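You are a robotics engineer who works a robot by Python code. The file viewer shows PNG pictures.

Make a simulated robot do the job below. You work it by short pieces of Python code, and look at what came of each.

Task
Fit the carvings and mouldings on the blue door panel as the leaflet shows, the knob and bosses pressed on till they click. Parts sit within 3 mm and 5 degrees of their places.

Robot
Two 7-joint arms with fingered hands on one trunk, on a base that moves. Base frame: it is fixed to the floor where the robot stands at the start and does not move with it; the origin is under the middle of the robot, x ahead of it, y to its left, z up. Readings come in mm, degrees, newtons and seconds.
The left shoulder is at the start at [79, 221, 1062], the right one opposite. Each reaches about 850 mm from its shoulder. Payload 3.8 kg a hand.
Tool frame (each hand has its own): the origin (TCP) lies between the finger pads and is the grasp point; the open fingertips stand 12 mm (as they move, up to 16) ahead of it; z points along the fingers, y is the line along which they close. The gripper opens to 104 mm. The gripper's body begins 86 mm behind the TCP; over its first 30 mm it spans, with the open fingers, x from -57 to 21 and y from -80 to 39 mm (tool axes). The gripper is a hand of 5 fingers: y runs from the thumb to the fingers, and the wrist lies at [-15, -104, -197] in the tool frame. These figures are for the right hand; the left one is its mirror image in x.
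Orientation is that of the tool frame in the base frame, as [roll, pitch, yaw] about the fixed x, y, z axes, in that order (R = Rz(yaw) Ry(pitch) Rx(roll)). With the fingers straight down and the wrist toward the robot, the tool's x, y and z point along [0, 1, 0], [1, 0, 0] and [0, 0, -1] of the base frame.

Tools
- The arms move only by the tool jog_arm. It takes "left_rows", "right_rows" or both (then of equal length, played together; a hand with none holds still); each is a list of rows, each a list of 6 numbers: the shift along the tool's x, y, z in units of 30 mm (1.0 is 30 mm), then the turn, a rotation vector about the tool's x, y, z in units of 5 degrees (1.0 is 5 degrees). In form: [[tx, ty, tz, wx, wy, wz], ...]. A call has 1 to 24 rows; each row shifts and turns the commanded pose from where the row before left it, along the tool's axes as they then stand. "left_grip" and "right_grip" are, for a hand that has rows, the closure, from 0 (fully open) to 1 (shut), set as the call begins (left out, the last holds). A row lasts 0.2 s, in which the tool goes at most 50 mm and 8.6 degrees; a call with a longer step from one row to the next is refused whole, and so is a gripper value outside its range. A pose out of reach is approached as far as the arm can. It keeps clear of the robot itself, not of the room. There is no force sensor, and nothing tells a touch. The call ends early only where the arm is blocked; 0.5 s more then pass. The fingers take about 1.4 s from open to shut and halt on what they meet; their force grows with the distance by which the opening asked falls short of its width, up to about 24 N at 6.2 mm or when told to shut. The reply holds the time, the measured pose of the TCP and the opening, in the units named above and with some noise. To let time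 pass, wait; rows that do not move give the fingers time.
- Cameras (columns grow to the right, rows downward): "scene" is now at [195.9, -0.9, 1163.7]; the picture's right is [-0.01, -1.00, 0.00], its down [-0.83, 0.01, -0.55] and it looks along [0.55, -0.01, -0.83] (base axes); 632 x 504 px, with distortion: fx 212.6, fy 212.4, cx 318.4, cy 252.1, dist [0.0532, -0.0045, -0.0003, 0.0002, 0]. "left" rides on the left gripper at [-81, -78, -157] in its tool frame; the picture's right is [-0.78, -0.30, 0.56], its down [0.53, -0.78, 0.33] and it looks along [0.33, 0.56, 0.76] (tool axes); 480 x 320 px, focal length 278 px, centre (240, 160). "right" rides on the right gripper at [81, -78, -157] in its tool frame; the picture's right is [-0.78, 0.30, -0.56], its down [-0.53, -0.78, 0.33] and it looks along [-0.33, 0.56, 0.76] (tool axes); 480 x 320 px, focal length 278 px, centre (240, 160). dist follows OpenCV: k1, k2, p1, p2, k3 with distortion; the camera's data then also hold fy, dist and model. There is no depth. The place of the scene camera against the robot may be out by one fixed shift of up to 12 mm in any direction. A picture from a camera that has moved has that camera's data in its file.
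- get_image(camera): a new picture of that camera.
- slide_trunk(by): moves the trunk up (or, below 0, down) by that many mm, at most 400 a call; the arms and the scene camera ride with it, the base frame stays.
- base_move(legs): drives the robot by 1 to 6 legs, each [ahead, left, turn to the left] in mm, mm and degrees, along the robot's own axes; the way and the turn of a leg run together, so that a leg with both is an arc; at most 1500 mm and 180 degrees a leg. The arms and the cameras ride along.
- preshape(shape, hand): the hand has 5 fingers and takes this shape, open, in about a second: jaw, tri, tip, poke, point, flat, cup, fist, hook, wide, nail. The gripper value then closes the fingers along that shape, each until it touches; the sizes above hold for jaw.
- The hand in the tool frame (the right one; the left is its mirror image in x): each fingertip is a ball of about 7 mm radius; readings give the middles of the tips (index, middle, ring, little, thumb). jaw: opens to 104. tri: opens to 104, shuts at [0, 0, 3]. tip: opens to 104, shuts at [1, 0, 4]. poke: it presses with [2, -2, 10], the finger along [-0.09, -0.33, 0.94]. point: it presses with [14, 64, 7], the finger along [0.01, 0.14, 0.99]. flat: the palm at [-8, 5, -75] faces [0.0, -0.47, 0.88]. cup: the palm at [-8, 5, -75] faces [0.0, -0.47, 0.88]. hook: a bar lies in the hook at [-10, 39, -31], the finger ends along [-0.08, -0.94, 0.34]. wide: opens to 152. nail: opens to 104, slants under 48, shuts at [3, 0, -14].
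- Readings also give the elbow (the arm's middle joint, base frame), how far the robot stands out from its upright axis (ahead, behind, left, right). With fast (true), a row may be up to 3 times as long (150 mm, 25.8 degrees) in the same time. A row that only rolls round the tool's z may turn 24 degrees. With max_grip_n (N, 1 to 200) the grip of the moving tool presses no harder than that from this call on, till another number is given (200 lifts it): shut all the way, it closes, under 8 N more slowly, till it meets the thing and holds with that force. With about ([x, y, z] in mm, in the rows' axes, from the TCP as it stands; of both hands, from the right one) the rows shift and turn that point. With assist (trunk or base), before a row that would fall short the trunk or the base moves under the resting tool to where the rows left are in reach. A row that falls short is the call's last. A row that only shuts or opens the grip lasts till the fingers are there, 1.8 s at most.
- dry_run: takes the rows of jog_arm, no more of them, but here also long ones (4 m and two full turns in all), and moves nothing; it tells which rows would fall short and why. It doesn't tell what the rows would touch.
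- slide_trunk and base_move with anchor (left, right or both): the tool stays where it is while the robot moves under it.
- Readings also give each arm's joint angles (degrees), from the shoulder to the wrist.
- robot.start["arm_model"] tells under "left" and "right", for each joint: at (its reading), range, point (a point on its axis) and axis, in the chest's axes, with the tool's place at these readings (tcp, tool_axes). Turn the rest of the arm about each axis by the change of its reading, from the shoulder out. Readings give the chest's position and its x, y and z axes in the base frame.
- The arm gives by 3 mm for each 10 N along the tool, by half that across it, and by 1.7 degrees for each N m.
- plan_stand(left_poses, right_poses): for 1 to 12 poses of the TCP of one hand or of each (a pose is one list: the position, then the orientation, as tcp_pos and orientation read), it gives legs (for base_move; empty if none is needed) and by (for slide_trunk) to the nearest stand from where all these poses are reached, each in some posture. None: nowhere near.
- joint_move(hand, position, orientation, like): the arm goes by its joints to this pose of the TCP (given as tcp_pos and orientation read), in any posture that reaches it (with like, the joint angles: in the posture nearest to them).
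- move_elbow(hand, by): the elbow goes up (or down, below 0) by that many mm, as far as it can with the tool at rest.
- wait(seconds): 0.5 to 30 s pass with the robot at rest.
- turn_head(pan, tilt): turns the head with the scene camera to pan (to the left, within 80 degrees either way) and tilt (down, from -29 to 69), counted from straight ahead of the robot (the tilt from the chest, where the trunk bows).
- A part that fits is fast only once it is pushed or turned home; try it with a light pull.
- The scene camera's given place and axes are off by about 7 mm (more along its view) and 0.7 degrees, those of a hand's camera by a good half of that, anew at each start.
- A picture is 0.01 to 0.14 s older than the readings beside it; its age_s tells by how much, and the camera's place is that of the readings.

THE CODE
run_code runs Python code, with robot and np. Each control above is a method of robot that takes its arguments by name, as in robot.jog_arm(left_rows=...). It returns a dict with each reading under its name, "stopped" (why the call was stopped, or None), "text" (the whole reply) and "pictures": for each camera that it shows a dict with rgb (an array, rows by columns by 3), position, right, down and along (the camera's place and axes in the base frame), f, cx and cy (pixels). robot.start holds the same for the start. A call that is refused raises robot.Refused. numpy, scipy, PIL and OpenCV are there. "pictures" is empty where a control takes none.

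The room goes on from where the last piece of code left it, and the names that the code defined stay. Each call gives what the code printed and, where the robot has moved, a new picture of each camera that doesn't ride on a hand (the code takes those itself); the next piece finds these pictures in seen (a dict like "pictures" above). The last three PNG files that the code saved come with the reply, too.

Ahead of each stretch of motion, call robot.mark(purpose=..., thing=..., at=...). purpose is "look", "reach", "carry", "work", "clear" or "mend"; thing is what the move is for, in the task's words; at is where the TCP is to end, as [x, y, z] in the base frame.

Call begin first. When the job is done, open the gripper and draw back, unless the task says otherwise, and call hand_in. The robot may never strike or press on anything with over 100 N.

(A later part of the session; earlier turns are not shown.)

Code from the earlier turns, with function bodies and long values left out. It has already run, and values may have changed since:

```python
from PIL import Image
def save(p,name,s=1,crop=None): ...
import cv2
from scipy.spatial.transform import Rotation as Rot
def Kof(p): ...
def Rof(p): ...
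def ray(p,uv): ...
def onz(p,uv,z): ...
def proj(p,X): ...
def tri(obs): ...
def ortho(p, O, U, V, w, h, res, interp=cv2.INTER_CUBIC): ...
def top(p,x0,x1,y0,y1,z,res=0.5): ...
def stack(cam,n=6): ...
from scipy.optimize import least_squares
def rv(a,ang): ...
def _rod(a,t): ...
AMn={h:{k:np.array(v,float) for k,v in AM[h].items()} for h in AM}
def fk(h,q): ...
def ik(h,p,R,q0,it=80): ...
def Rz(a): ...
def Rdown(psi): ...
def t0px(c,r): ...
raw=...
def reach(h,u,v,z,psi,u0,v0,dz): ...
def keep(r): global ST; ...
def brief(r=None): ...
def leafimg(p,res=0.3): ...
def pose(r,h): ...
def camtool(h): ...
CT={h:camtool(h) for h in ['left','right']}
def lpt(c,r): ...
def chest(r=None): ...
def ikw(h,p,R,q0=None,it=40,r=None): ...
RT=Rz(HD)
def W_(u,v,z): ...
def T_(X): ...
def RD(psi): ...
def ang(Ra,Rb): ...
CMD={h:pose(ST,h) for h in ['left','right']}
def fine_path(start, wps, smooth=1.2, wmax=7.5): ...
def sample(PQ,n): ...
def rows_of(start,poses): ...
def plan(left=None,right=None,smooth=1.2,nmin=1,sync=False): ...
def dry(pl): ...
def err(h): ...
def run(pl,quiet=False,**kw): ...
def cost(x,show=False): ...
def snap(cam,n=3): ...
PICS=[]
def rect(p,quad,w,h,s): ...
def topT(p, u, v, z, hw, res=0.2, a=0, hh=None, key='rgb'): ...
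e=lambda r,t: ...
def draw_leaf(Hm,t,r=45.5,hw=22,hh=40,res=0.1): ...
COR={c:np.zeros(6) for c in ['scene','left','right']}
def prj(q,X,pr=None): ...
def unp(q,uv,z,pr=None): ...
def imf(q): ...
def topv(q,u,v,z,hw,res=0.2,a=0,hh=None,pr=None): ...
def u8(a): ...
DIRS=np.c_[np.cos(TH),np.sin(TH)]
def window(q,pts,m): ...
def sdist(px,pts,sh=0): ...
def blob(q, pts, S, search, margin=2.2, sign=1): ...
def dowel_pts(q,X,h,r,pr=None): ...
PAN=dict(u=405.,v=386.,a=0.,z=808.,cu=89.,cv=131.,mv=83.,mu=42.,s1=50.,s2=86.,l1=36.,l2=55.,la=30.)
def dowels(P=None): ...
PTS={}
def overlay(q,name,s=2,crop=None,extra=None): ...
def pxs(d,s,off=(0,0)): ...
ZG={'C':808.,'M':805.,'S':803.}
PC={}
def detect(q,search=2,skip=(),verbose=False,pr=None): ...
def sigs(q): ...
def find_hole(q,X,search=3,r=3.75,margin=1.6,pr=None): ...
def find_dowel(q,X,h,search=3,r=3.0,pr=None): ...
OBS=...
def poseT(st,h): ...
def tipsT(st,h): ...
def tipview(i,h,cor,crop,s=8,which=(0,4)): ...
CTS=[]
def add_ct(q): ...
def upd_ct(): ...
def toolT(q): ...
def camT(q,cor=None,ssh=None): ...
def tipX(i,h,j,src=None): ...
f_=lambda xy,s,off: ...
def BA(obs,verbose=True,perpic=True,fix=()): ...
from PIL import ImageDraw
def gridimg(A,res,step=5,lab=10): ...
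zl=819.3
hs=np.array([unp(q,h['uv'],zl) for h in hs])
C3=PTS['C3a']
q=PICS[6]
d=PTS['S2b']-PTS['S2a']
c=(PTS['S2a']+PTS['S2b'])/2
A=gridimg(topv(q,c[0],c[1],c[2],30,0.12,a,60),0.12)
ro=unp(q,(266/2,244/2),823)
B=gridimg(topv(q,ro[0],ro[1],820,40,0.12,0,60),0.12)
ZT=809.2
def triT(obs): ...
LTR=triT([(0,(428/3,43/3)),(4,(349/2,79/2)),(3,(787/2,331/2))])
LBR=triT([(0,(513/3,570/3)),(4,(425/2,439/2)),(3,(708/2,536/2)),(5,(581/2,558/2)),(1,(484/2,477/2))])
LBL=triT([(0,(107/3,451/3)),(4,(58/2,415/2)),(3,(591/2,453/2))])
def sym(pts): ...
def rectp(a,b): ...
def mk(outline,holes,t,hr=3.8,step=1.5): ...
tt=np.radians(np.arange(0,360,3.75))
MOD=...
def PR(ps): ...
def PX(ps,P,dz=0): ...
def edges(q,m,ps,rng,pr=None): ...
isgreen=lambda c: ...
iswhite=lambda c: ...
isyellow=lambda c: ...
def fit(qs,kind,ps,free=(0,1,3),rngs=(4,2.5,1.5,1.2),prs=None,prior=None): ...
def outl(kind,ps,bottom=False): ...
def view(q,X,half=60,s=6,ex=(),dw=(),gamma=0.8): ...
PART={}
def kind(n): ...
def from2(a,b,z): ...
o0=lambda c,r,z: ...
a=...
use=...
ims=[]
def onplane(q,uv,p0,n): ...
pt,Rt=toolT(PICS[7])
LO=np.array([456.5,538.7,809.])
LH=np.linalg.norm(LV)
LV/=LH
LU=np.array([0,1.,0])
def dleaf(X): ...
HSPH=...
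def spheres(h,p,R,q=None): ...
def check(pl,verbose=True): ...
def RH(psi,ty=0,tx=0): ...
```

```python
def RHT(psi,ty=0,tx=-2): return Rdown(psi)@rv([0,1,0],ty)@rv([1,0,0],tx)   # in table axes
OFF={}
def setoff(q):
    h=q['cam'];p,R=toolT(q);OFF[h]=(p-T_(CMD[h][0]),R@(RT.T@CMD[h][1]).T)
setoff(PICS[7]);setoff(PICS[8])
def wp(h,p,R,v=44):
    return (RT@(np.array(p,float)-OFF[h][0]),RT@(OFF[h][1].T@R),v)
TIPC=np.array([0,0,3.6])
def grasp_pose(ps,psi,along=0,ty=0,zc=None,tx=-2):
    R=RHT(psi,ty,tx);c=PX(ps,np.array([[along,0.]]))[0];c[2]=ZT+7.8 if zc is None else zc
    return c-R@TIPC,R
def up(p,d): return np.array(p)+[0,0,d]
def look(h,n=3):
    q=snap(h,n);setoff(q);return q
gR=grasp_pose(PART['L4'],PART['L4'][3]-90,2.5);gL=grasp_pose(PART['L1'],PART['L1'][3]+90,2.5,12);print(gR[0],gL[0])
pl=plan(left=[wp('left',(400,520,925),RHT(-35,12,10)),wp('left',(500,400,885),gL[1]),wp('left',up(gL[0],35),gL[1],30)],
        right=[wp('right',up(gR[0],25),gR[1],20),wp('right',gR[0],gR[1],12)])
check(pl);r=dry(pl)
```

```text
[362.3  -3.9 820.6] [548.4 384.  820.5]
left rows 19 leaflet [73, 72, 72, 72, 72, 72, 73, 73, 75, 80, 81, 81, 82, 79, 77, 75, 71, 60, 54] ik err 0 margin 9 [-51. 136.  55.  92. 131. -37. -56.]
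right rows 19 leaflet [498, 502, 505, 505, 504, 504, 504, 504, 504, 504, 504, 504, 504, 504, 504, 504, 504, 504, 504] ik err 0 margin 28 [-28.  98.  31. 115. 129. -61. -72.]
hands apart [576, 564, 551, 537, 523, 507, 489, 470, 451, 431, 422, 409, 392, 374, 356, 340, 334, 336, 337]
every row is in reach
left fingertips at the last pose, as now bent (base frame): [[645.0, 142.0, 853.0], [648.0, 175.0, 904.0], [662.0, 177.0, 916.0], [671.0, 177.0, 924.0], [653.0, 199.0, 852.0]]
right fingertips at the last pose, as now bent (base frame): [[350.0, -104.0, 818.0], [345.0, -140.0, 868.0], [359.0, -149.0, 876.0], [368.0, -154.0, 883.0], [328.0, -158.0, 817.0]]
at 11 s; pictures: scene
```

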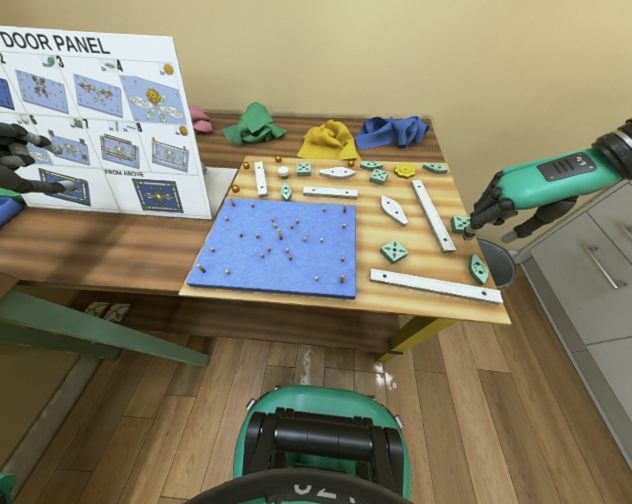

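```python
def mark(p,t,X): robot.mark(purpose=p,thing=t,at=(RT@np.array(X,float)).round(1).tolist())
mark('reach','green leaves',gR[0])
run(pl)
qr=look('right');ql=look('left')
print('true',toolT(qr)[0],toolT(ql)[0],OFF['right'][0],OFF['left'][0]);print(ST['right_fingertips'])
ps,inf=fit(qr,'L',PART['L4']);print(ps.round(2).tolist(),inf)
ps2,inf=fit(ql,'L',PART['L1']);print(ps2.round(2).tolist(),inf)
Image.fromarray(np.hstack([view(qr,ps[:3],70,5,outl('L',ps,True)),view(ql,ps2[:3],70,5,outl('L',ps2,True))])).save('a.png')
save(ql,'l.png',2)
```

```text
left rows 19 t 14.9 at [548.2 383.2 856.1] err [-1.1, 0.36, -0.31] [0.14, -0.03, -0.08] open 43.5 q [-50 137  52  92 134 -36 -58] elb [ 236.  661. 1146.]
right rows 19 t 14.9 at [364.1  -5.4 820.1] err [0.75, -0.57, -0.29] [0.05, -0.08, 0.01] open 43.3 q [-28  98  32 115 129 -60 -72] elb [  82. -250. 1088.]
true [363.6  -4.4 822.1] [549.  382.3 857.1] [0.3 0.4 1.7] [-0.3 -0.6  0.7]
[[-0.1, 28.8, 4.2], [-9.2, -4.5, -46.7], [-25.0, -7.4, -55.2], [-36.7, -8.5, -62.1], [-0.1, -29.5, 2.6]]
[365.74, -3.86, 819.2, 177.62] {'n': 44, 'of': 110, 'rms': 0.24, 'sd': [0.12, 0.15, 0.54], 'grow': [-0.08, -0.2]}
[553.96, 382.87, 819.2, -167.45] {'n': 77, 'of': 110, 'rms': 0.16, 'sd': [0.08, 0.05, 0.23], 'grow': [-0.04, -0.09]}
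at 15 s; pictures: scene, a.png, l.png
```

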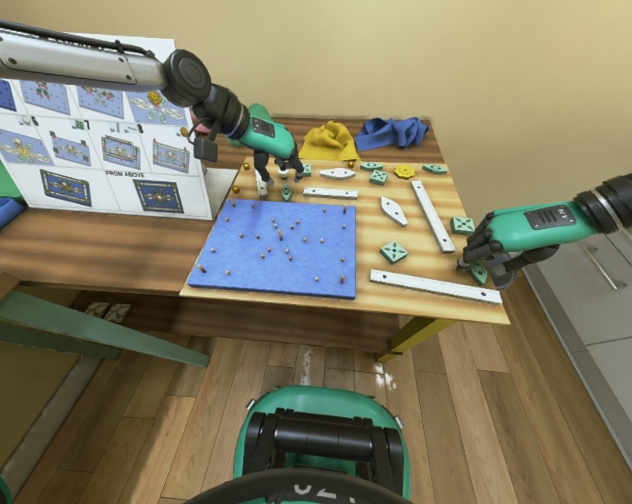

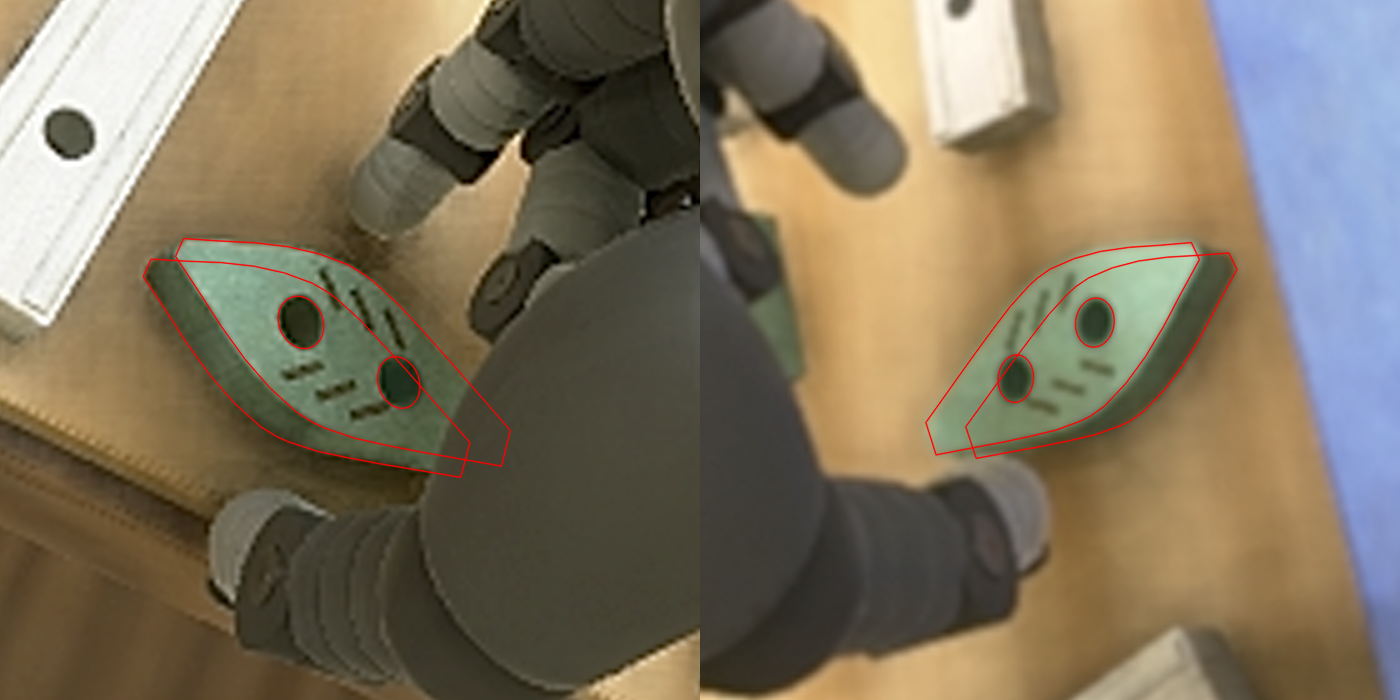

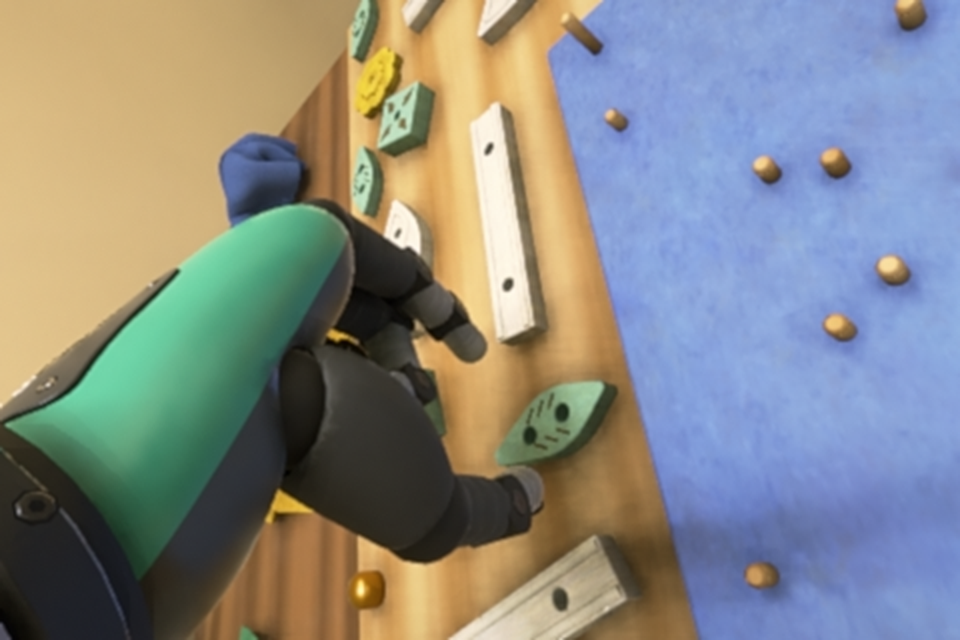

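```python
add_ct(qr);add_ct(ql);upd_ct();print(CT['right'][0],[c[0].round(1).tolist() for c in CTS])
new=detect(qr,4)+detect(ql,5)
print([(o[0],o[1]) for o in new])
for o in new:
    q=PICS[o[0]];D=dowels();X=PTS[o[1]] if o[1] in PTS else D[o[1]][0]+[0,0,D[o[1]][1]/2];print(o[0],o[1],(o[2]-prj(q,X)).round(2).tolist(),end='; ')
OBS+=new
PSIG=np.array([.5,.5,.5,.08,.08,.08])
res=BA(OBS)
overlay(ql,'a.png',3);overlay(qr,'b.png',3)
```

```text
[  81.4  -77.5 -156.5] [[82.0, -77.1, -155.7], [81.8, -77.6, -155.8], [80.6, -77.3, -156.1], [81.6, -78.7, -156.7], [80.7, -77.4, -156.5], [83.2, -76.8, -154.0], [82.3, -76.3, -158.2], [80.7, -76.6, -157.0]]
[(10, 'l2FL'), (10, 'mlFR'), (10, 'msFR'), (10, 'l1FR'), (10, 'l2FR'), (10, 'msNR'), (10, 's1R'), (10, 's2R'), (10, 'S1b'), (10, 'C3a'), (10, 'MS2a'), (10, 'MS2b'), (10, 'ML2a'), (10, 'ML2b'), (11, 'mlFL'), (11, 'l1FL'), (11, 'l2FL'), (11, 'mlFR'), (11, 'l1FR'), (11, 'l2FR'), (11, 'S1b'), (11, 'MS1b'), (11, 'MS2a'), (11, 'MS2b')]
10 l2FL [0.85, -0.06]; 10 mlFR [1.01, -0.18]; 10 msFR [1.02, -0.11]; 10 l1FR [0.77, -0.09]; 10 l2FR [0.87, -0.05]; 10 msNR [0.96, -0.05]; 10 s1R [0.78, 0.03]; 10 s2R [0.85, -0.05]; 10 S1b [0.76, -0.11]; 10 C3a [0.88, 0.01]; 10 MS2a [0.69, -0.19]; 10 MS2b [0.95, 0.04]; 10 ML2a [0.75, 0.14]; 10 ML2b [0.77, 0.24]; 11 mlFL [-4.07, -2.32]; 11 l1FL [-4.18, -2.13]; 11 l2FL [-4.35, -2.21]; 11 mlFR [-2.84, -1.33]; 11 l1FR [-3.61, -1.66]; 11 l2FR [-3.56, -1.37]; 11 S1b [-1.76, -0.81]; 11 MS1b [-2.79, -1.74]; 11 MS2a [-2.36, -1.01]; 11 MS2b [-1.85, -0.94]; scene [1.1, -1.08, -3.2, 0.05, 0.14, -0.12] sd [3.15, 3.29, 4.09, 0.08, 0.1, 0.1]
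left [-1.46, 4.38, -4.02, -0.17, 0.1, -0.03] sd [0.46, 0.54, 0.84, 0.11, 0.09, 0.1]
right [3.55, 2.5, -7.49, -0.17, -0.36, 0.18] sd [0.43, 0.53, 0.75, 0.1, 0.07, 0.09]
ssh [ 2.7 -3.   3. ] tips [[0.2, -0.1], [1.3, 0.6], [0.0, 0.9], [-1.1, 0.6], [-0.5, -0.3], [-1.2, -0.1], [-0.4, 0.2], [-0.9, -0.1], [-0.0, -0.1], [0.1, -0.8], [-1.1, 0.7], [0.7, -0.1]]
{'u': 398.55, 'v': 365.78, 'a': -0.43, 'z': 827.06, 'cu': 84.97, 'cv': 124.91, 'mv': 80.55, 'mu': 40.48, 's1': 47.94, 's2': 81.95, 'l1': 34.97, 'l2': 52.91, 'la': 30.09} [0.68, 0.48, 0.11, 0.65] {'C': 824.13, 'M': 820.1, 'S': 820.29}
0 scene 31 0.11 [0.08, 0.16, -0.04, -0.02, 0.02, -0.02]
1 left 28 0.1 [-0.19, -1.14, 0.24, 0.09, 0.05, 0.02]
2 right 4 0.03 [0.43, 0.51, -0.58, -0.13, 0.04, -0.06]
3 scene 28 0.1 [2.94, 1.73, -2.09, 0.08, -0.03, 0.05]
4 scene 36 0.1 [0.05, -0.06, 0.02, 0.01, 0.0, -0.01]
5 left 24 0.09 [0.07, -0.25, -0.01, 0.02, -0.01, -0.02]
6 right 8 0.04 [-0.08, 0.1, 0.18, -0.03, 0.01, -0.0]
8 right 15 0.07 [0.27, 0.06, -0.29, 0.03, 0.03, 0.03]
9 scene 34 0.1 [-0.0, -0.05, -0.06, 0.01, 0.01, -0.0]
10 right 14 0.09 [-0.04, -0.27, 0.01, 0.01, -0.05, 0.0]
11 left 10 0.09 [0.57, 0.22, -0.03, -0.03, 0.07, 0.0]
at 15 s; pictures: a.png, b.png
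```

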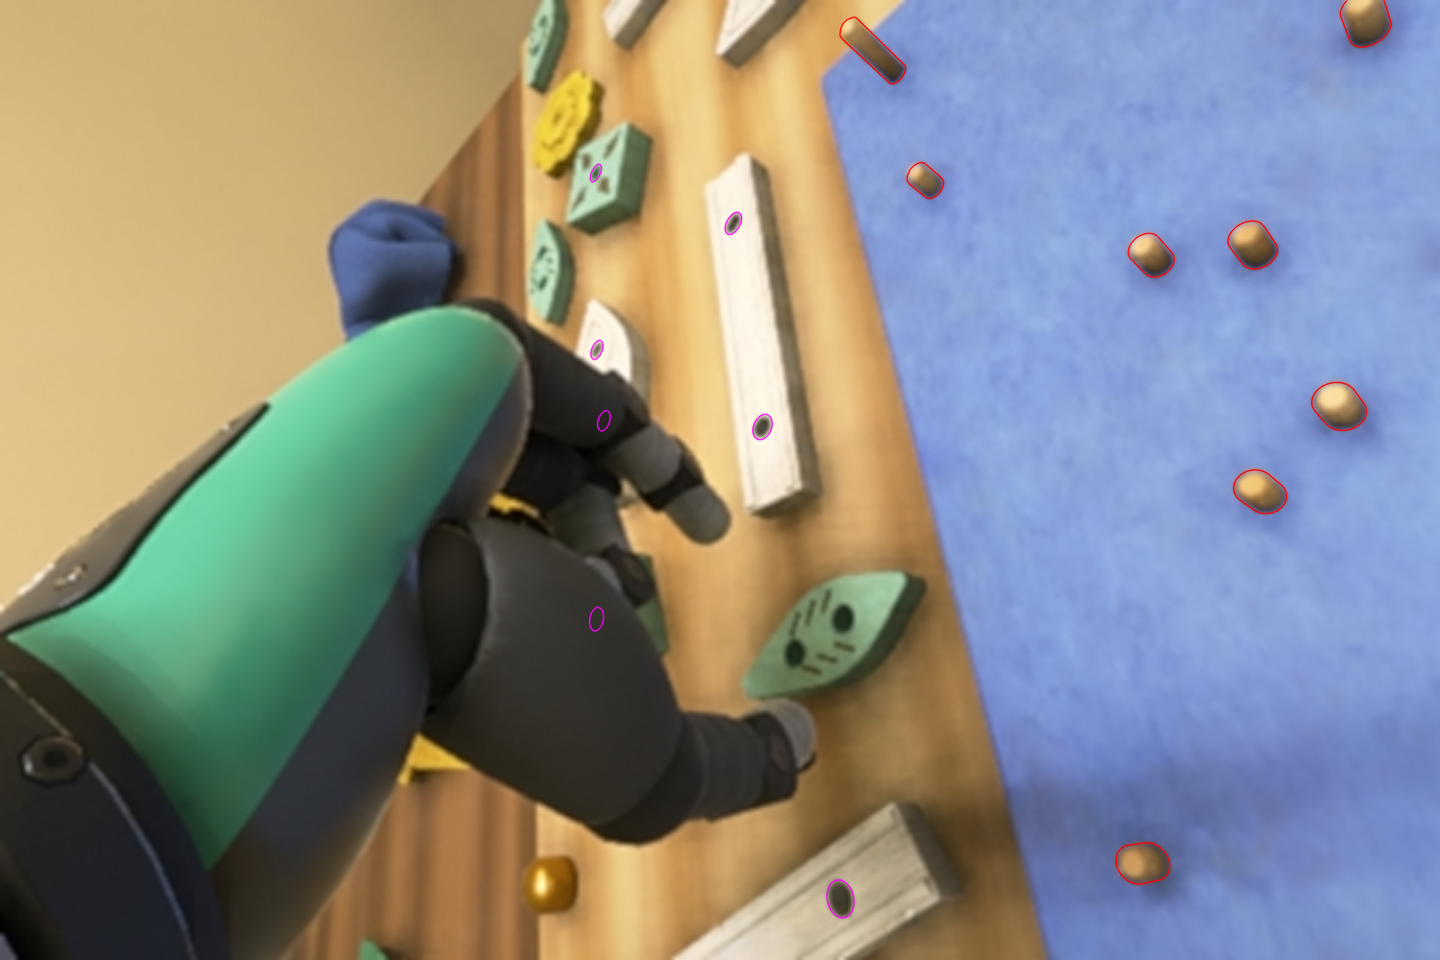

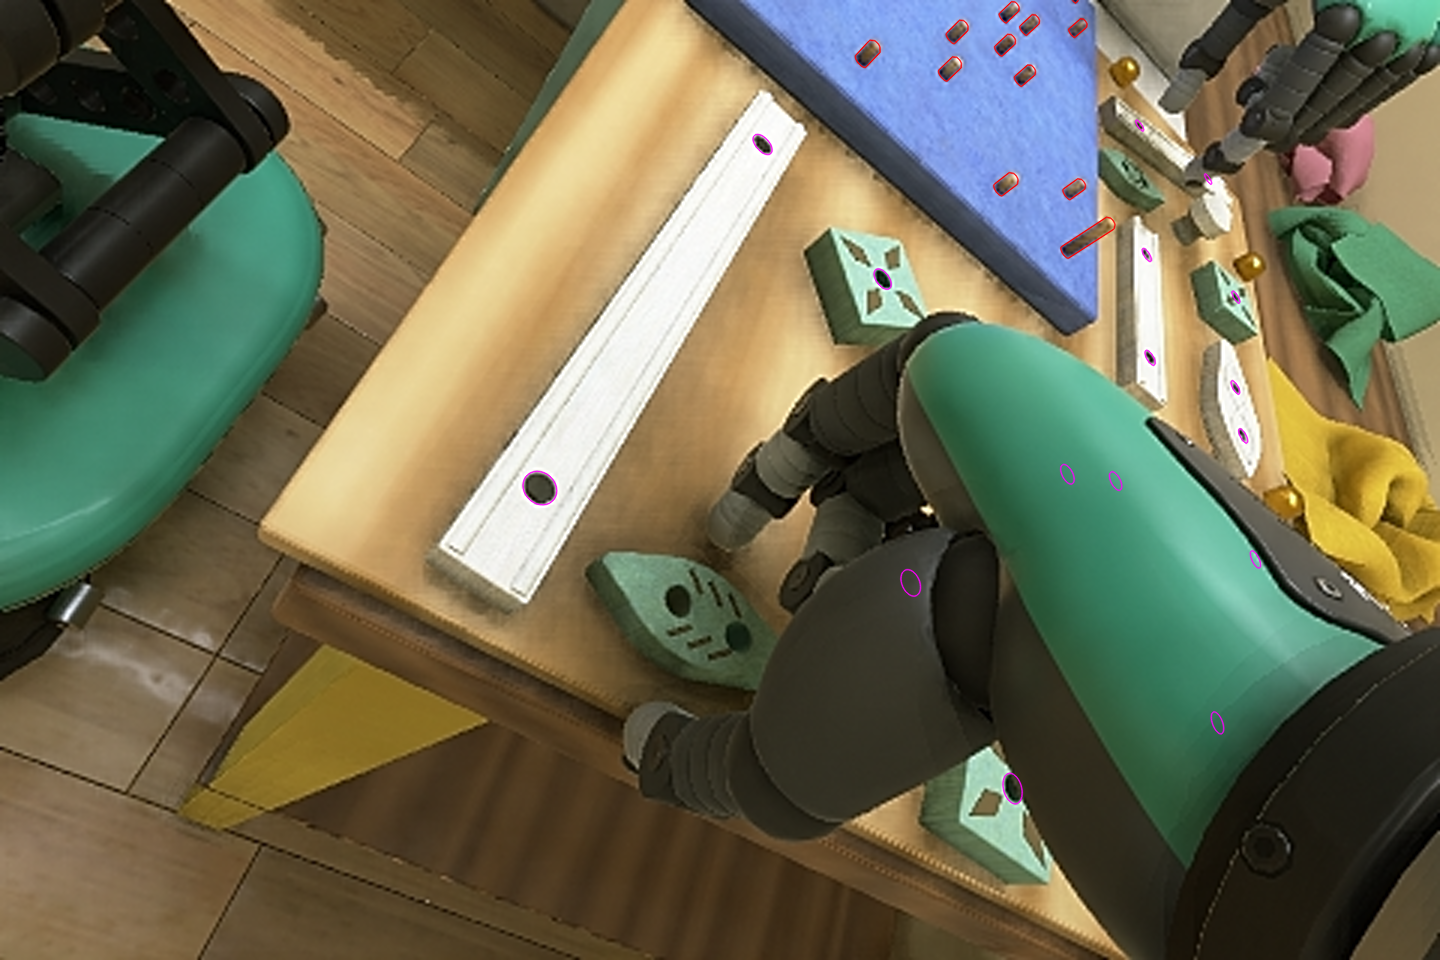

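```python
def edges(q,m,ps,rng,pr=None):
    sigs(q);a=prj(q,PX(ps,m['P']),pr);tg=prj(q,PX(ps,m['P']+0.3*m['N'][:,::-1]*[-1,1]),pr)-a;b=prj(q,PX(ps,m['P']+0.3*m['N']),pr)-a
    n=tg[:,::-1]*[1,-1];n/=np.linalg.norm(n,axis=1,keepdims=True)+1e-9;n*=np.sign((n*b).sum(1))[:,None]
    s=np.arange(-rng-2.5,rng+2.51,0.25);xy=(a[:,None]+n[:,None]*s[None,:,None]).astype(np.float32)
    c=cv2.remap(q['Sl'].astype(np.float32),xy[...,0],xy[...,1],cv2.INTER_CUBIC);h,w=q['rgb'].shape[:2]
    wv=np.array(m.get('w',[0.2,0.4,0.4]));y=c@wv
    g=-(y[:,4:]-y[:,:-4]);sm=s[2:-2];g2=g*(np.abs(sm)<=rng)*np.exp(-0.5*(sm/(rng*1.2))**2)
    k=np.clip(g2.argmax(1),8,len(sm)-9);ar=np.arange(len(k));g0,g1,g3=g[ar,k-1],g[ar,k],g[ar,k+1]
    off=sm[k]+0.25*np.clip(0.5*(g0-g3)/(g0-2*g1+g3-1e-9),-1,1)
    cin=c[ar,k+2-7]
    ok=(g1>np.maximum(2.5,0.1*(cin@wv)))&(g1>=g0)&(g1>=g3)&(a[:,0]>3)&(a[:,0]<w-4)&(a[:,1]>3)&(a[:,1]<h-4)&m['test'](cin)
    return a+n*off[:,None],n,ok
isgreen=lambda c:(c[:,1]>1.2*c[:,0])&(c[:,1]>14)&(c[:,1]>c[:,2])&(c[:,0]>0.3*c[:,1])
iswhite=lambda c:(c.min(1)>0.5*c.max(1))&(c[:,1]>35)
for k in 'LC': MOD[k]['test']=isgreen
for k in ('S','ML','MS'): MOD[k]['test']=iswhite
SKIP=set()
def localize(q,search=4,verbose=True):
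    i=q['id'];PC[i]=np.zeros(6);D=dowels();A={k:X+[0,0,h/2] for k,(X,h) in D.items()};A.update(PTS)
    for s in (search,1):
        ob=detect(q,s,SKIP)
        if not ob: break
        X=np.array([A[o[1]] for o in ob]);uv=np.array([o[2] for o in ob]);sg=np.array([o[3] for o in ob])[:,None]
        f=lambda x:np.r_[((prj(q,X,camT(q,COR[q['cam']]+x))-uv)/sg).ravel(),x/PSIG]
        o=least_squares(f,PC[i],loss='soft_l1',f_scale=1.5);PC[i]=o.x
    if ob:
        r=prj(q,X)-uv;q['obs']=[b for b,e in zip(ob,r) if np.abs(e).max()<0.6]
        if verbose: print('loc',i,q['cam'],len(ob),'rms %.2f'%np.sqrt((r**2).mean()),PC[i].round(2).tolist(),[b[1] for b,e in zip(ob,r) if np.abs(e).max()>=0.6])
    else: q['obs']=[];print('loc: nothing seen')
def toolM(q):
    # tool pose in the map, from the localized camera
    h=q['cam'];p,R=camT(q);c=COR[h];a,B=CT[h]
    at=a+B@c[:3];Bt=B@Rot.from_rotvec(np.radians(c[3:])).as_matrix();Rt=R@Bt.T;return p-Rt@at,Rt
def setoff(q):
    h=q['cam'];p,R=toolM(q);OFF[h]=(p-T_(CMD[h][0]),R@(RT.T@CMD[h][1]).T)
def look(h,n=3,search=4):
    q=snap(h,n);localize(q,search)
    if h!='scene':
        setoff(q);add_ct(q);print('  tcp',toolM(q)[0].round(2).tolist(),'off',OFF[h][0].round(2).tolist(),np.degrees(Rot.from_matrix(OFF[h][1]).as_rotvec()).round(2).tolist())
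    return q
ZT=ZG['M']-10
for n in PART:
    PART[n][2]=ZT+MOD[kind(n)]['t'];PART[n],inf=fit([PICS[i] for i in use[n]+{'L4':[10],'L1':[11]}.get(n,[])],kind(n),PART[n])
print(ZT,PART['L4'],PART['L1'],fit(ql,'L',PART['L1']),fit(qr,'L',PART['L4']))
setoff(qr);setoff(ql);print(toolM(qr)[0],toolM(ql)[0])
gR=grasp_pose(PART['L4'],PART['L4'][3]-90,2.5);gL=grasp_pose(PART['L1'],PART['L1'][3]+90,2.5,12);print(gR[0],gL[0])
pl=plan(left=[wp('left',up(gL[0],20),gL[1],15),wp('left',gL[0],gL[1],10)],right=[wp('right',gR[0],gR[1],2)])
mark('reach','green leaves',gL[0])
run(pl,right_grip=1.0,max_grip_n=8)
SKIP|={'S1b'}
qr=look('right');ql=look('left');print(ST['right_fingertips'],ST['right_opening'])
ps,inf=fit(qr,'L',PART['L4']);print(ps.round(2).tolist(),inf)
ps2,inf=fit(ql,'L',PART['L1']);print(ps2.round(2).tolist(),inf)
Image.fromarray(np.hstack([view(qr,ps[:3],70,5,outl('L',ps,True)),view(ql,ps2[:3],70,5,outl('L',ps2,True))])).save('a.png')
```

```text
810.1020312347526 [365.   -3.7 820.1 177.9] [ 552.   383.8  820.1 -167.2] (array([ 552.1,  383.8,  820.1, -167.6]), {'n': 90, 'of': 110, 'rms': 0.17, 'sd': [0.07, 0.04, 0.21], 'grow': [-0.17, -0.07]}) (array([365.1,  -3.7, 820.1, 177.9]), {'n': 72, 'of': 110, 'rms': 0.26, 'sd': [0.09, 0.06, 0.26], 'grow': [-0.19, -0.13]})
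[363.3  -4.4 821.8] [548.5 382.8 856.2]
[362.5  -3.7 821.5] [548.8 383.2 821.4]
left rows 5 t 16.4 at [549.3 384.1 823.1] err [-0.21, 0.91, 1.51] [-0.0, 0.28, 0.37] open 43.5 q [-54 137  53  91 134 -33 -60] elb [ 242.  660. 1129.]
right rows 5 t 16.4 at [362.6  -5.1 820.7] err [0.09, -0.93, 0.64] [0.02, -0.08, 0.07] open 16.3 q [-28  98  32 115 129 -60 -72] elb [  83. -251. 1086.]
loc 12 right 13 rms 0.09 [0.99, -0.99, 0.86, -0.06, -0.05, -0.03] []
  tcp [361.93, -3.54, 822.04] off [-0.58, 0.64, 1.98] [-0.04, -0.17, 0.11]
loc 13 left 8 rms 0.10 [0.47, -0.83, -0.29, 0.0, 0.03, 0.02] []
  tcp [548.4, 383.89, 823.1] off [-1.16, 0.66, 1.5] [-0.06, 0.13, 0.26]
[[1.8, 11.3, 5.5], [-9.2, -4.5, -46.7], [-25.0, -7.4, -55.2], [-36.7, -8.5, -62.1], [0.0, -24.7, 2.7]] 16.3
[364.3, -3.73, 820.1, 177.08] {'n': 13, 'of': 110, 'rms': 0.29, 'sd': [0.24, 0.35, 1.94], 'grow': [0.07, -0.21]}
[552.02, 383.82, 820.1, -167.39] {'n': 65, 'of': 110, 'rms': 0.19, 'sd': [0.1, 0.06, 0.3], 'grow': [-0.12, -0.02]}
at 16 s; pictures: scene, a.png
```

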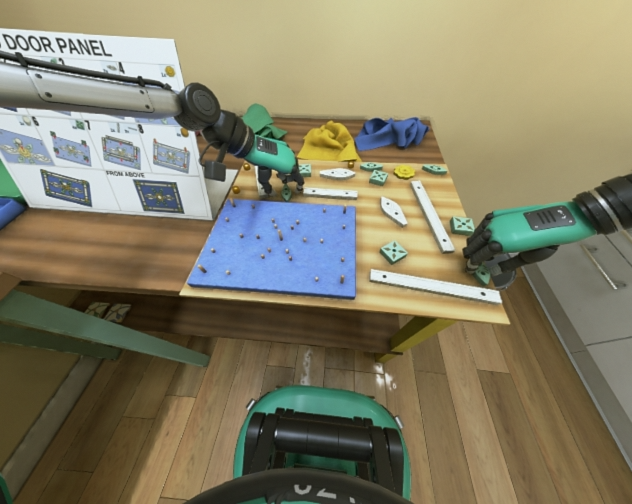

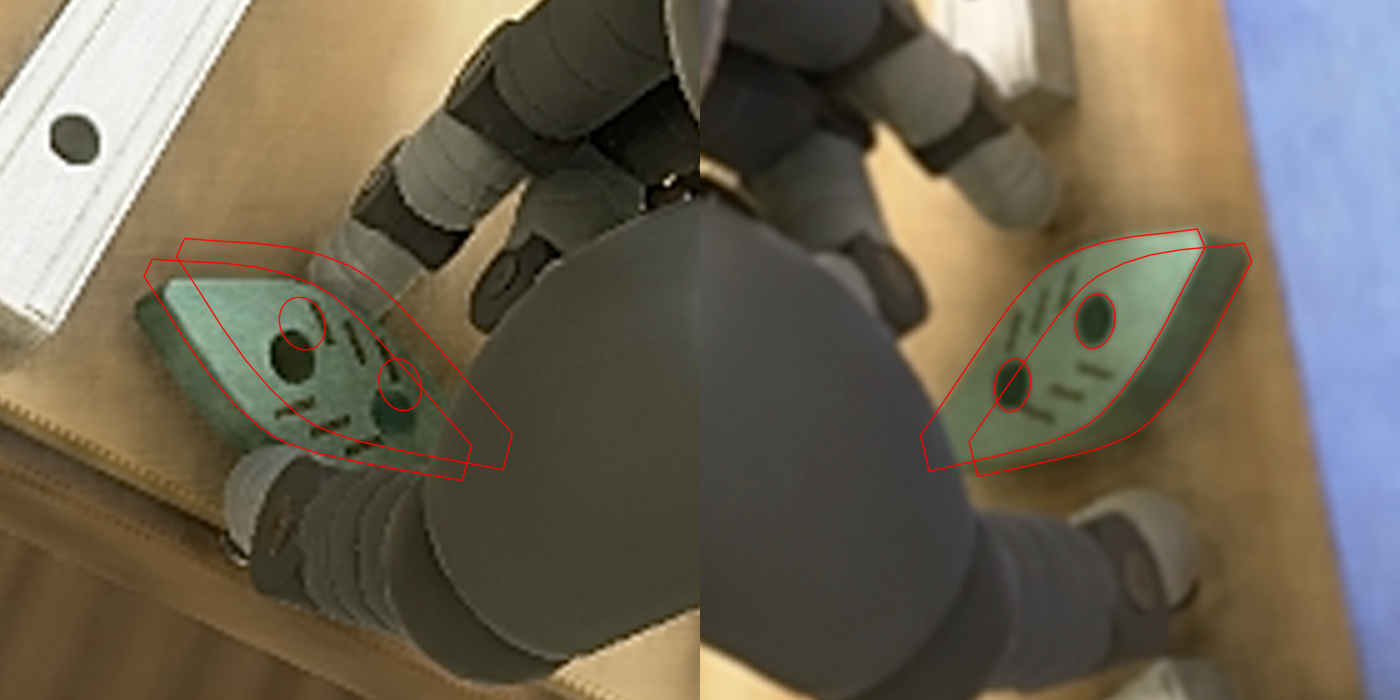

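```python
def fit_search(q,kd,ps,du=8,step=2,das=(0,),**kw):
    best=None
    for a in das:
      for x in np.arange(-du,du+.1,step):
        for y in np.arange(-du,du+.1,step):
            p=np.array(ps,float);p[0]+=x;p[1]+=y;p[3]+=a;e,n,ok=edges(q,MOD[kd],p,2)
            d=np.abs(((prj(q,PX(p,MOD[kd]['P']))-e)*n).sum(1));sc=(ok*np.exp(-0.5*(d/1.5)**2)*np.where(MOD[kd]['kind']==1,2,1)).sum()
            if best is None or sc>best[0]: best=(sc,p)
    return fit(q,kd,best[1],**kw)
ps,inf=fit_search(qr,'L',PART['L4']);print(ps.round(2).tolist(),inf)
qs=look('scene')
ps6,inf=fit([qr],'L',np.r_[ps,0,0],free=range(6),rngs=(1.5,1.2),prior=[.01,.01,.3,.01,.05,.05]);print(ps6.round(2).tolist(),inf)
print(unp(PICS[10],np.array([(262,522),(400,590),(600,690)])/3.,ZT))
p,R=toolM(qr);print(p+np.array(ST['right_fingertips'])[[0,4]]@R.T)
p,R=toolM(ql);print(p+np.array(ST['left_fingertips'])[[0,4]]@R.T)
Image.fromarray(np.hstack([view(qr,ps[:3],50,7,outl('L',ps,True),gamma=.6),view(qs,ps[:3],25,14,outl('L',ps,True))])).save('a.png')
Image.fromarray(view(qr,PART['L1'][:3],50,12,outl('L',PART['L1'],True))).save('b.png')
```

```text
[364.45, -8.61, 820.1, 179.81] {'n': 45, 'of': 110, 'rms': 0.18, 'sd': [0.1, 0.12, 0.48], 'grow': [-0.28, -0.09]}
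loc 14 scene 33 rms 0.10 [-0.06, 0.04, -0.08, 0.03, 0.01, -0.02] []
[364.49, -8.46, 819.85, 180.32, -1.04, -0.76] {'n': 44, 'of': 110, 'rms': 0.21, 'sd': [0.59, 0.56, 1.08, 1.01, 2.09, 1.49], 'grow': [-0.29, -0.11]}
[[271.6 -27.2 810.1]
 [300.4 -27.2 810.1]
 [349.3 -27.5 810.1]]
[[360.5   8.  816.9]
 [361.  -28.1 818.5]]
[[555.5 357.3 819.5]
 [542.4 413.2 819. ]]
at 16 s; pictures: a.png, b.png
```

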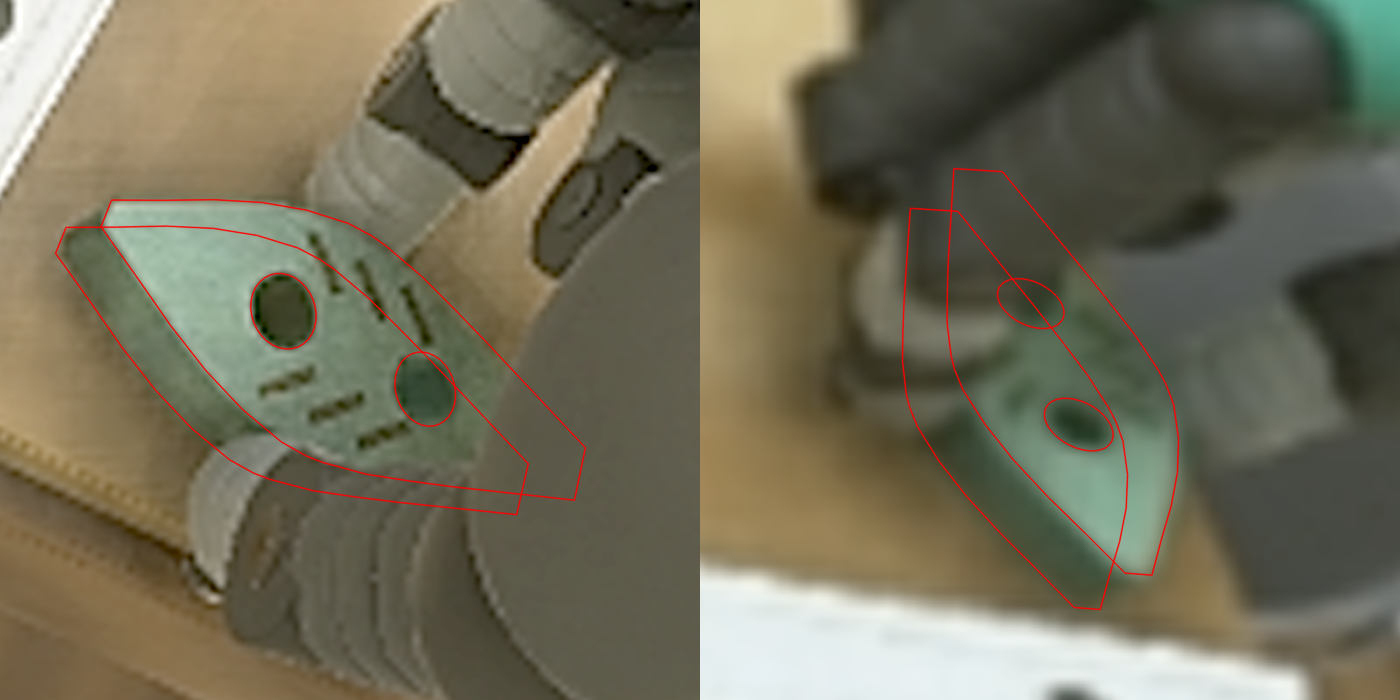

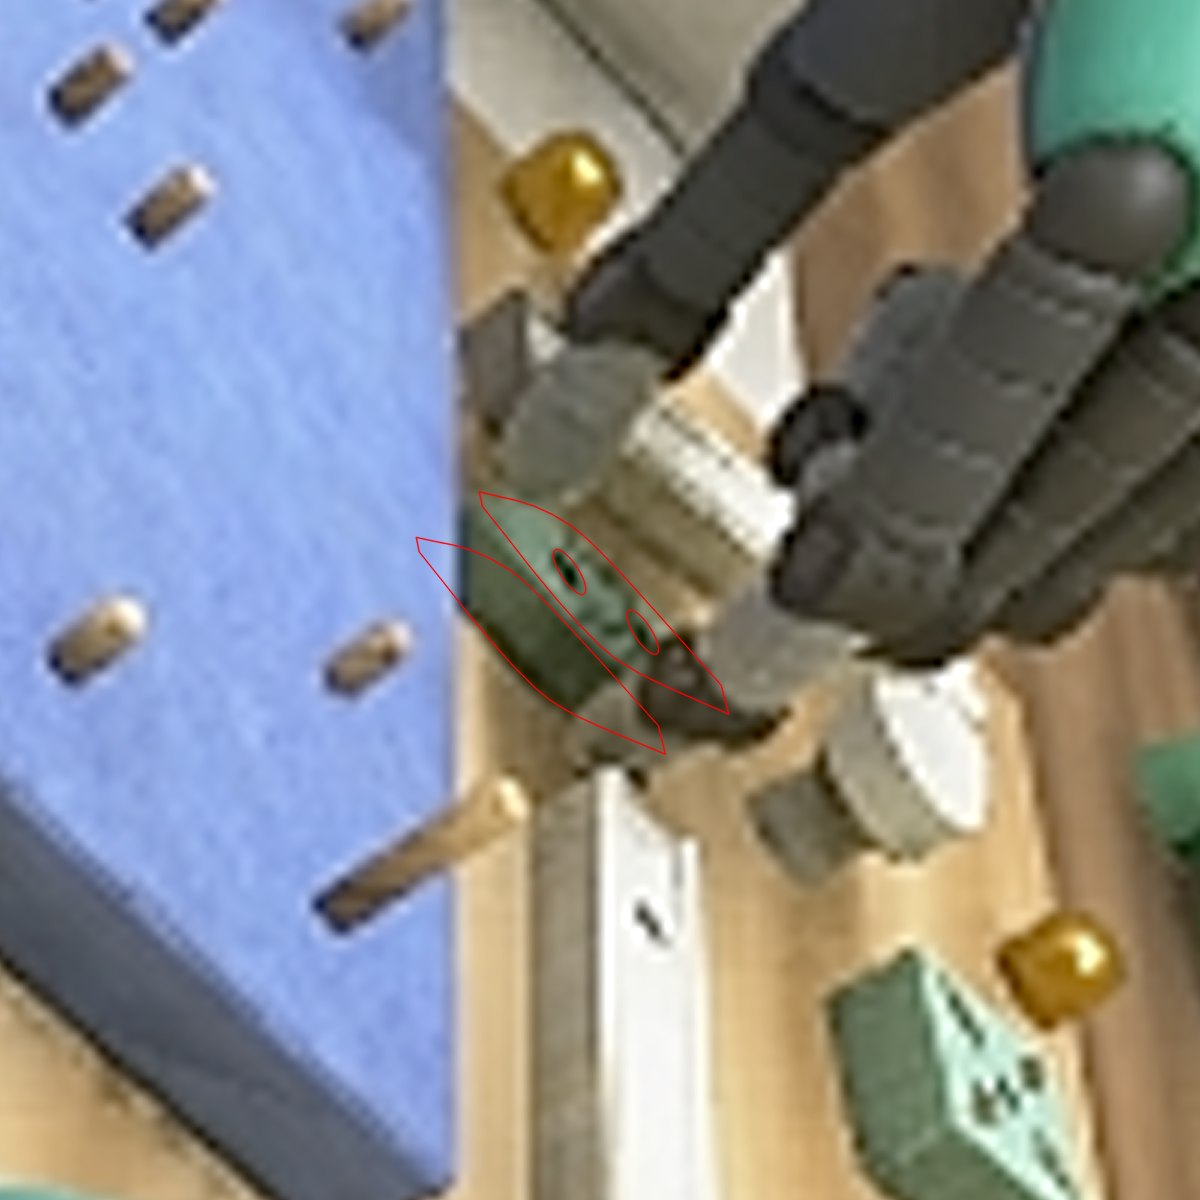

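```python
HOLD={}
def hold(h,ps,q):
    p,R=toolM(q);o,Rp=PR(ps);HOLD[h]=(R.T@(o-p),R.T@Rp)
def tool_for(h,ps):
    o,Rp=PR(ps);a,B=HOLD[h];R=Rp@B.T;return o-R@a,R
def held(h,q):
    p,R=toolM(q);a,B=HOLD[h];Rp=R@B;yaw=np.degrees(np.arctan2(Rp[1,0],Rp[0,0]));r=np.degrees(Rot.from_matrix(Rz(-yaw)@Rp).as_rotvec())
    return np.r_[p+R@a,yaw,r[:2]]
def place2(a,b,t,dz=0):  # part with tip-side hole on dowel a and the other on b
    D=dowels();return from2(D[a][0],D[b][0],PAN['z']+t+dz)
hold('right',ps,qr)
tg=place2('l2NL','l1NL',10,12.5);pR,RR=tool_for('right',tg);print(tg,pR)
p0,R0_=toolM(qr);pl0,Rl0=toolM(ql)
pl=plan(right=[wp('right',up(p0,14),R0_,10),wp('right',up(p0,42)+[0,25,0],R0_,30),wp('right',up(pR,16)+[0,-25,0],RR),wp('right',pR,RR,14)],left=[wp('left',up(pl0,-0.8),Rl0,1)])
check(pl);r=dry(pl)
```

```text
[360.7 388.1 849.6 149.5] [361.1 393.7 851.5]
left rows 14 leaflet [37, 36, 36, 36, 36, 36, 36, 36, 36, 36, 36, 36, 36, 36] ik err 0 margin 10 [-55. 137.  53.  91. 134. -33. -61.]
right rows 14 leaflet [504, 502, 487, 453, 410, 368, 326, 285, 245, 207, 172, 155, 144, 140] ik err 108 margin 0 [-66. 147.  80. 117.  64. -51.  50.]
hands apart [338, 336, 321, 289, 251, 215, 181, 148, 112, 74, 39, 24, 13, 10]
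right hand would fall short: row 11, 12, 13, 14 (row 11: joint 1, 2 at its end (1 is at the shoulder); short by 29.0 mm and 2.0 degrees; another posture of the arm reaches the last pose; with assist the robot looks for a place from which the rows are in reach)
left fingertips at the last pose, as now bent (base frame): [[646.0, 142.0, 818.0], [648.0, 176.0, 868.0], [663.0, 177.0, 880.0], [672.0, 177.0, 889.0], [653.0, 200.0, 817.0]]
right fingertips at the last pose, as now bent (base frame): [[486.0, 251.0, 847.0], [478.0, 232.0, 898.0], [485.0, 217.0, 906.0], [490.0, 208.0, 913.0], [458.0, 228.0, 847.0]]
at 16 s; pictures: scene
```

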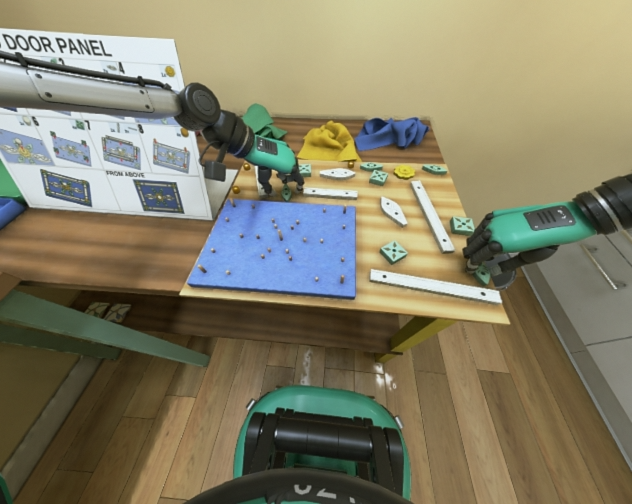

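```python
pl0,Rl0=toolM(ql)
mark('reach','green leaf',pl0)
pl=plan(left=[wp('left',up(pl0,-0.6),Rl0,1)])
run(pl,left_grip=1.0,max_grip_n=8)
ql=look('left');print(ST['left_fingertips'])
ps,inf=fit_search(ql,'L',PART['L1'],du=6);print(ps.round(2).tolist(),inf)
Image.fromarray(view(ql,ps[:3],50,7,outl('L',ps,True),gamma=.6)).save('a.png')
hold('left',ps,ql)
def selfmotion(h,p,R,n=40,sgn=1,q=None):
    q=np.array(ST[h+'_joint angles'] if q is None else q,float);c,Rc=chest();pc=(p-c)@Rc;Rr=Rc.T@R;out=[];prev=None;lo,hi=AMn[h]['range'].T
    for k in range(n):
        for it in range(6):
            pp,RR,pts,axs=fk(h,q);e=np.r_[pc-pp,200*Rot.from_matrix(Rr@RR.T).as_rotvec()];J=np.r_[np.cross(axs,pp-pts).T,200*axs.T]
            q=q+np.degrees(np.linalg.pinv(J)@e)
        out.append((q.copy(),T_(c+Rc@pts[3]),np.minimum(q-lo,hi-q).min()))
        nv=np.linalg.svd(J)[2][-1]
        if prev is None: nv*=sgn*np.sign(nv[0])
        else: nv*=np.sign(nv@prev)
        prev=nv;q=q+nv*12
    return out
for h in ('left','right'):
    for o in selfmotion(h,*CMD[h],22): print(h,o[0].round(),o[1].round(),round(o[2]))
```

```text
left rows 2 t 18.1 at [549.7 384.3 823.2] err [0.16, 1.05, 2.21] [0.04, 0.08, 0.27] open 17.9 q [-54 137  53  91 134 -33 -60] elb [ 242.  660. 1129.]
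loc 15 left 8 rms 0.12 [0.62, -0.86, 0.11, -0.02, 0.05, -0.01] []
  tcp [548.98, 383.77, 822.92] off [-0.58, 0.54, 1.93] [0.03, 0.09, 0.28]
[[-1.6, 12.4, 3.8], [9.5, -2.7, -50.3], [24.7, -7.0, -59.1], [35.8, -7.9, -64.8], [1.3, -22.2, 3.2]]
[551.31, 387.71, 820.1, -170.22] {'n': 47, 'of': 110, 'rms': 0.2, 'sd': [0.12, 0.1, 0.41], 'grow': [-0.09, -0.15]}
left [-55. 137.  53.  91. 134. -33. -61.] [ 245.  661. 1128.] 10
left [-51. 139.  47.  91. 142. -31. -65.] [ 247.  652. 1143.] 8
left [-48. 142.  42.  91. 150. -29. -71.] [ 248.  643. 1157.] 5
left [-45. 145.  37.  91. 159. -28. -77.] [ 250.  633. 1169.] 2
left [-43. 147.  33.  91. 167. -27. -83.] [ 251.  623. 1180.] -3
left [-41. 150.  29.  91. 176. -26. -89.] [ 252.  612. 1190.] -12
left [-39. 153.  26.  91. 185. -26. -96.] [ 253.  601. 1199.] -21
left [ -38.  156.   22.   91.  194.  -27. -102.] [ 254.  588. 1208.] -30
left [ -37.  159.   19.   91.  203.  -28. -108.] [ 255.  575. 1215.] -39
left [ -35.  162.   15.   91.  212.  -29. -114.] [ 256.  560. 1222.] -48
left [ -35.  166.   11.   91.  221.  -31. -120.] [ 257.  542. 1229.] -57
left [ -34.  171.    7.   91.  229.  -34. -125.] [ 258.  523. 1234.] -65
left [ -33.  175.    3.   91.  237.  -38. -130.] [ 259.  501. 1237.] -73
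left [ -33.  181.   -2.   91.  245.  -42. -133.] [ 259.  476. 1238.] -81
left [ -34.  186.   -7.   91.  253.  -47. -136.] [ 259.  450. 1235.] -89
left [ -35.  192.  -12.   91.  260.  -52. -137.] [ 259.  423. 1229.] -96
left [ -36.  198.  -18.   91.  266.  -57. -138.] [ 259.  397. 1219.] -102
left [ -39.  204.  -24.   91.  272.  -63. -138.] [ 258.  372. 1205.] -108
left [ -42.  209.  -31.   91.  278.  -68. -138.] [ 256.  350. 1188.] -114
left [ -46.  214.  -38.   91.  283.  -73. -137.] [ 255.  332. 1169.] -119
left [ -50.  218.  -45.   91.  288.  -78. -135.] [ 253.  316. 1149.] -124
left [ -55.  221.  -53.   91.  293.  -82. -134.] [ 251.  304. 1129.] -129
right [-29.  98.  31. 115. 129. -60. -72.] [  82. -251. 1085.] 29
right [-21. 100.  23. 115. 131. -58. -74.] [  84. -249. 1097.] 29
right [-15. 104.  15. 115. 135. -56. -77.] [  88. -246. 1114.] 29
right [-12. 108.   9. 115. 141. -53. -81.] [  94. -239. 1136.] 23
right [-10. 114.   4. 115. 148. -50. -86.] [ 101. -230. 1159.] 16
right [ -9. 119.   1. 115. 155. -48. -92.] [ 110. -218. 1182.] 9
right [ -9. 125.  -2. 115. 163. -46. -98.] [ 119. -204. 1202.] 1
right [ -10.  130.   -4.  115.  171.  -45. -104.] [ 128. -189. 1220.] -7
right [ -10.  135.   -6.  115.  180.  -45. -111.] [ 137. -172. 1236.] -16
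right [ -11.  140.   -9.  115.  188.  -45. -118.] [ 147. -153. 1250.] -24
right [ -12.  146.  -11.  115.  196.  -46. -124.] [ 158. -133. 1261.] -32
right [ -14.  151.  -13.  115.  204.  -48. -130.] [ 169. -111. 1271.] -40
right [ -15.  156.  -15.  115.  212.  -50. -137.] [ 180.  -87. 1278.] -48
right [ -17.  162.  -18.  115.  220.  -53. -142.] [ 192.  -61. 1283.] -56
right [ -19.  168.  -21.  115.  227.  -57. -147.] [ 205.  -33. 1283.] -63
right [ -22.  174.  -24.  115.  234.  -62. -152.] [ 217.   -4. 1280.] -70
right [ -25.  181.  -27.  115.  240.  -67. -156.] [ 229.   26. 1273.] -76
right [ -28.  187.  -31.  115.  246.  -73. -159.] [ 241.   56. 1260.] -82
right [ -32.  193.  -36.  115.  251.  -79. -161.] [ 251.   85. 1243.] -87
right [ -37.  198.  -41.  115.  256.  -85. -163.] [ 259.  110. 1223.] -92
right [ -42.  203.  -46.  115.  261.  -91. -164.] [ 266.  133. 1199.] -97
right [ -48.  208.  -52.  115.  266.  -97. -165.] [ 271.  152. 1174.] -102
at 19 s; pictures: scene, a.png
```

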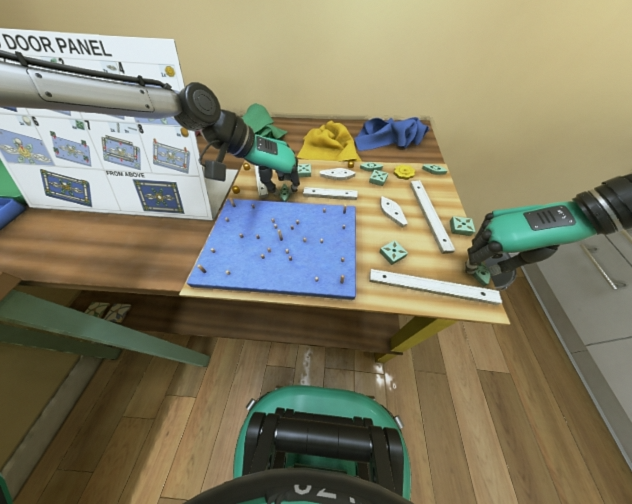

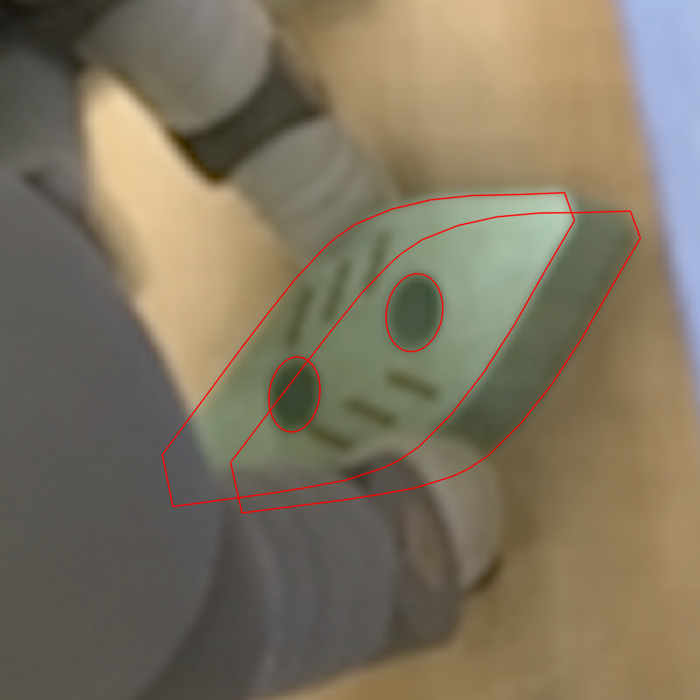

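```python
tg=place2('l2NR','l1NR',10,12.5);pT,RTg=tool_for('left',tg);print(tg,pT)
p0,R0_=toolM(ql)
pl=plan(left=[wp('left',up(p0,14),R0_,10),wp('left',up(p0,52)+[-15,-3,0],R0_,25),wp('left',up(pT,24)+[25,0,0],RTg),wp('left',pT,RTg,14)])
def low(h,pl,kd):
    # least height of the carried part's underside, along the way
    a,B=HOLD[h];m=MOD[kd];out=[]
    for p,R in pl[h]:
        p=T_(p)+OFF[h][0];R=OFF[h][1]@RT.T@R;X=p+(a+np.c_[m['outline'],np.full(len(m['outline']),-m['t'])]@B.T)@R.T;out.append(np.r_[X.mean(0)[:2],X[:,2].min()].round().astype(int).tolist())
    print(out)
check(pl);low('left',pl,'L');r=dry(pl)
```

```text
[ 360.4  344.   849.6 -150.3] [359.5 339.5 852.4]
left rows 11 leaflet [38, 43, 56, 77, 105, 138, 173, 194, 196, 199, 200] ik err 0 margin 2 [-33. 126.  43. 142.  61. -36.  39.]
hands apart [338, 337, 334, 324, 303, 283, 264, 253, 250, 249, 248]
[[551, 388, 813], [550, 388, 824], [544, 386, 842], [529, 383, 860], [492, 373, 863], [451, 362, 863], [411, 351, 863], [382, 344, 860], [372, 344, 851], [363, 344, 842], [360, 344, 840]]
every row is in reach
left fingertips at the last pose, as now bent (base frame): [[458.0, 183.0, 847.0], [451.0, 198.0, 910.0], [465.0, 203.0, 919.0], [474.0, 206.0, 927.0], [453.0, 212.0, 847.0]]
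at 23 s; pictures: scene
```

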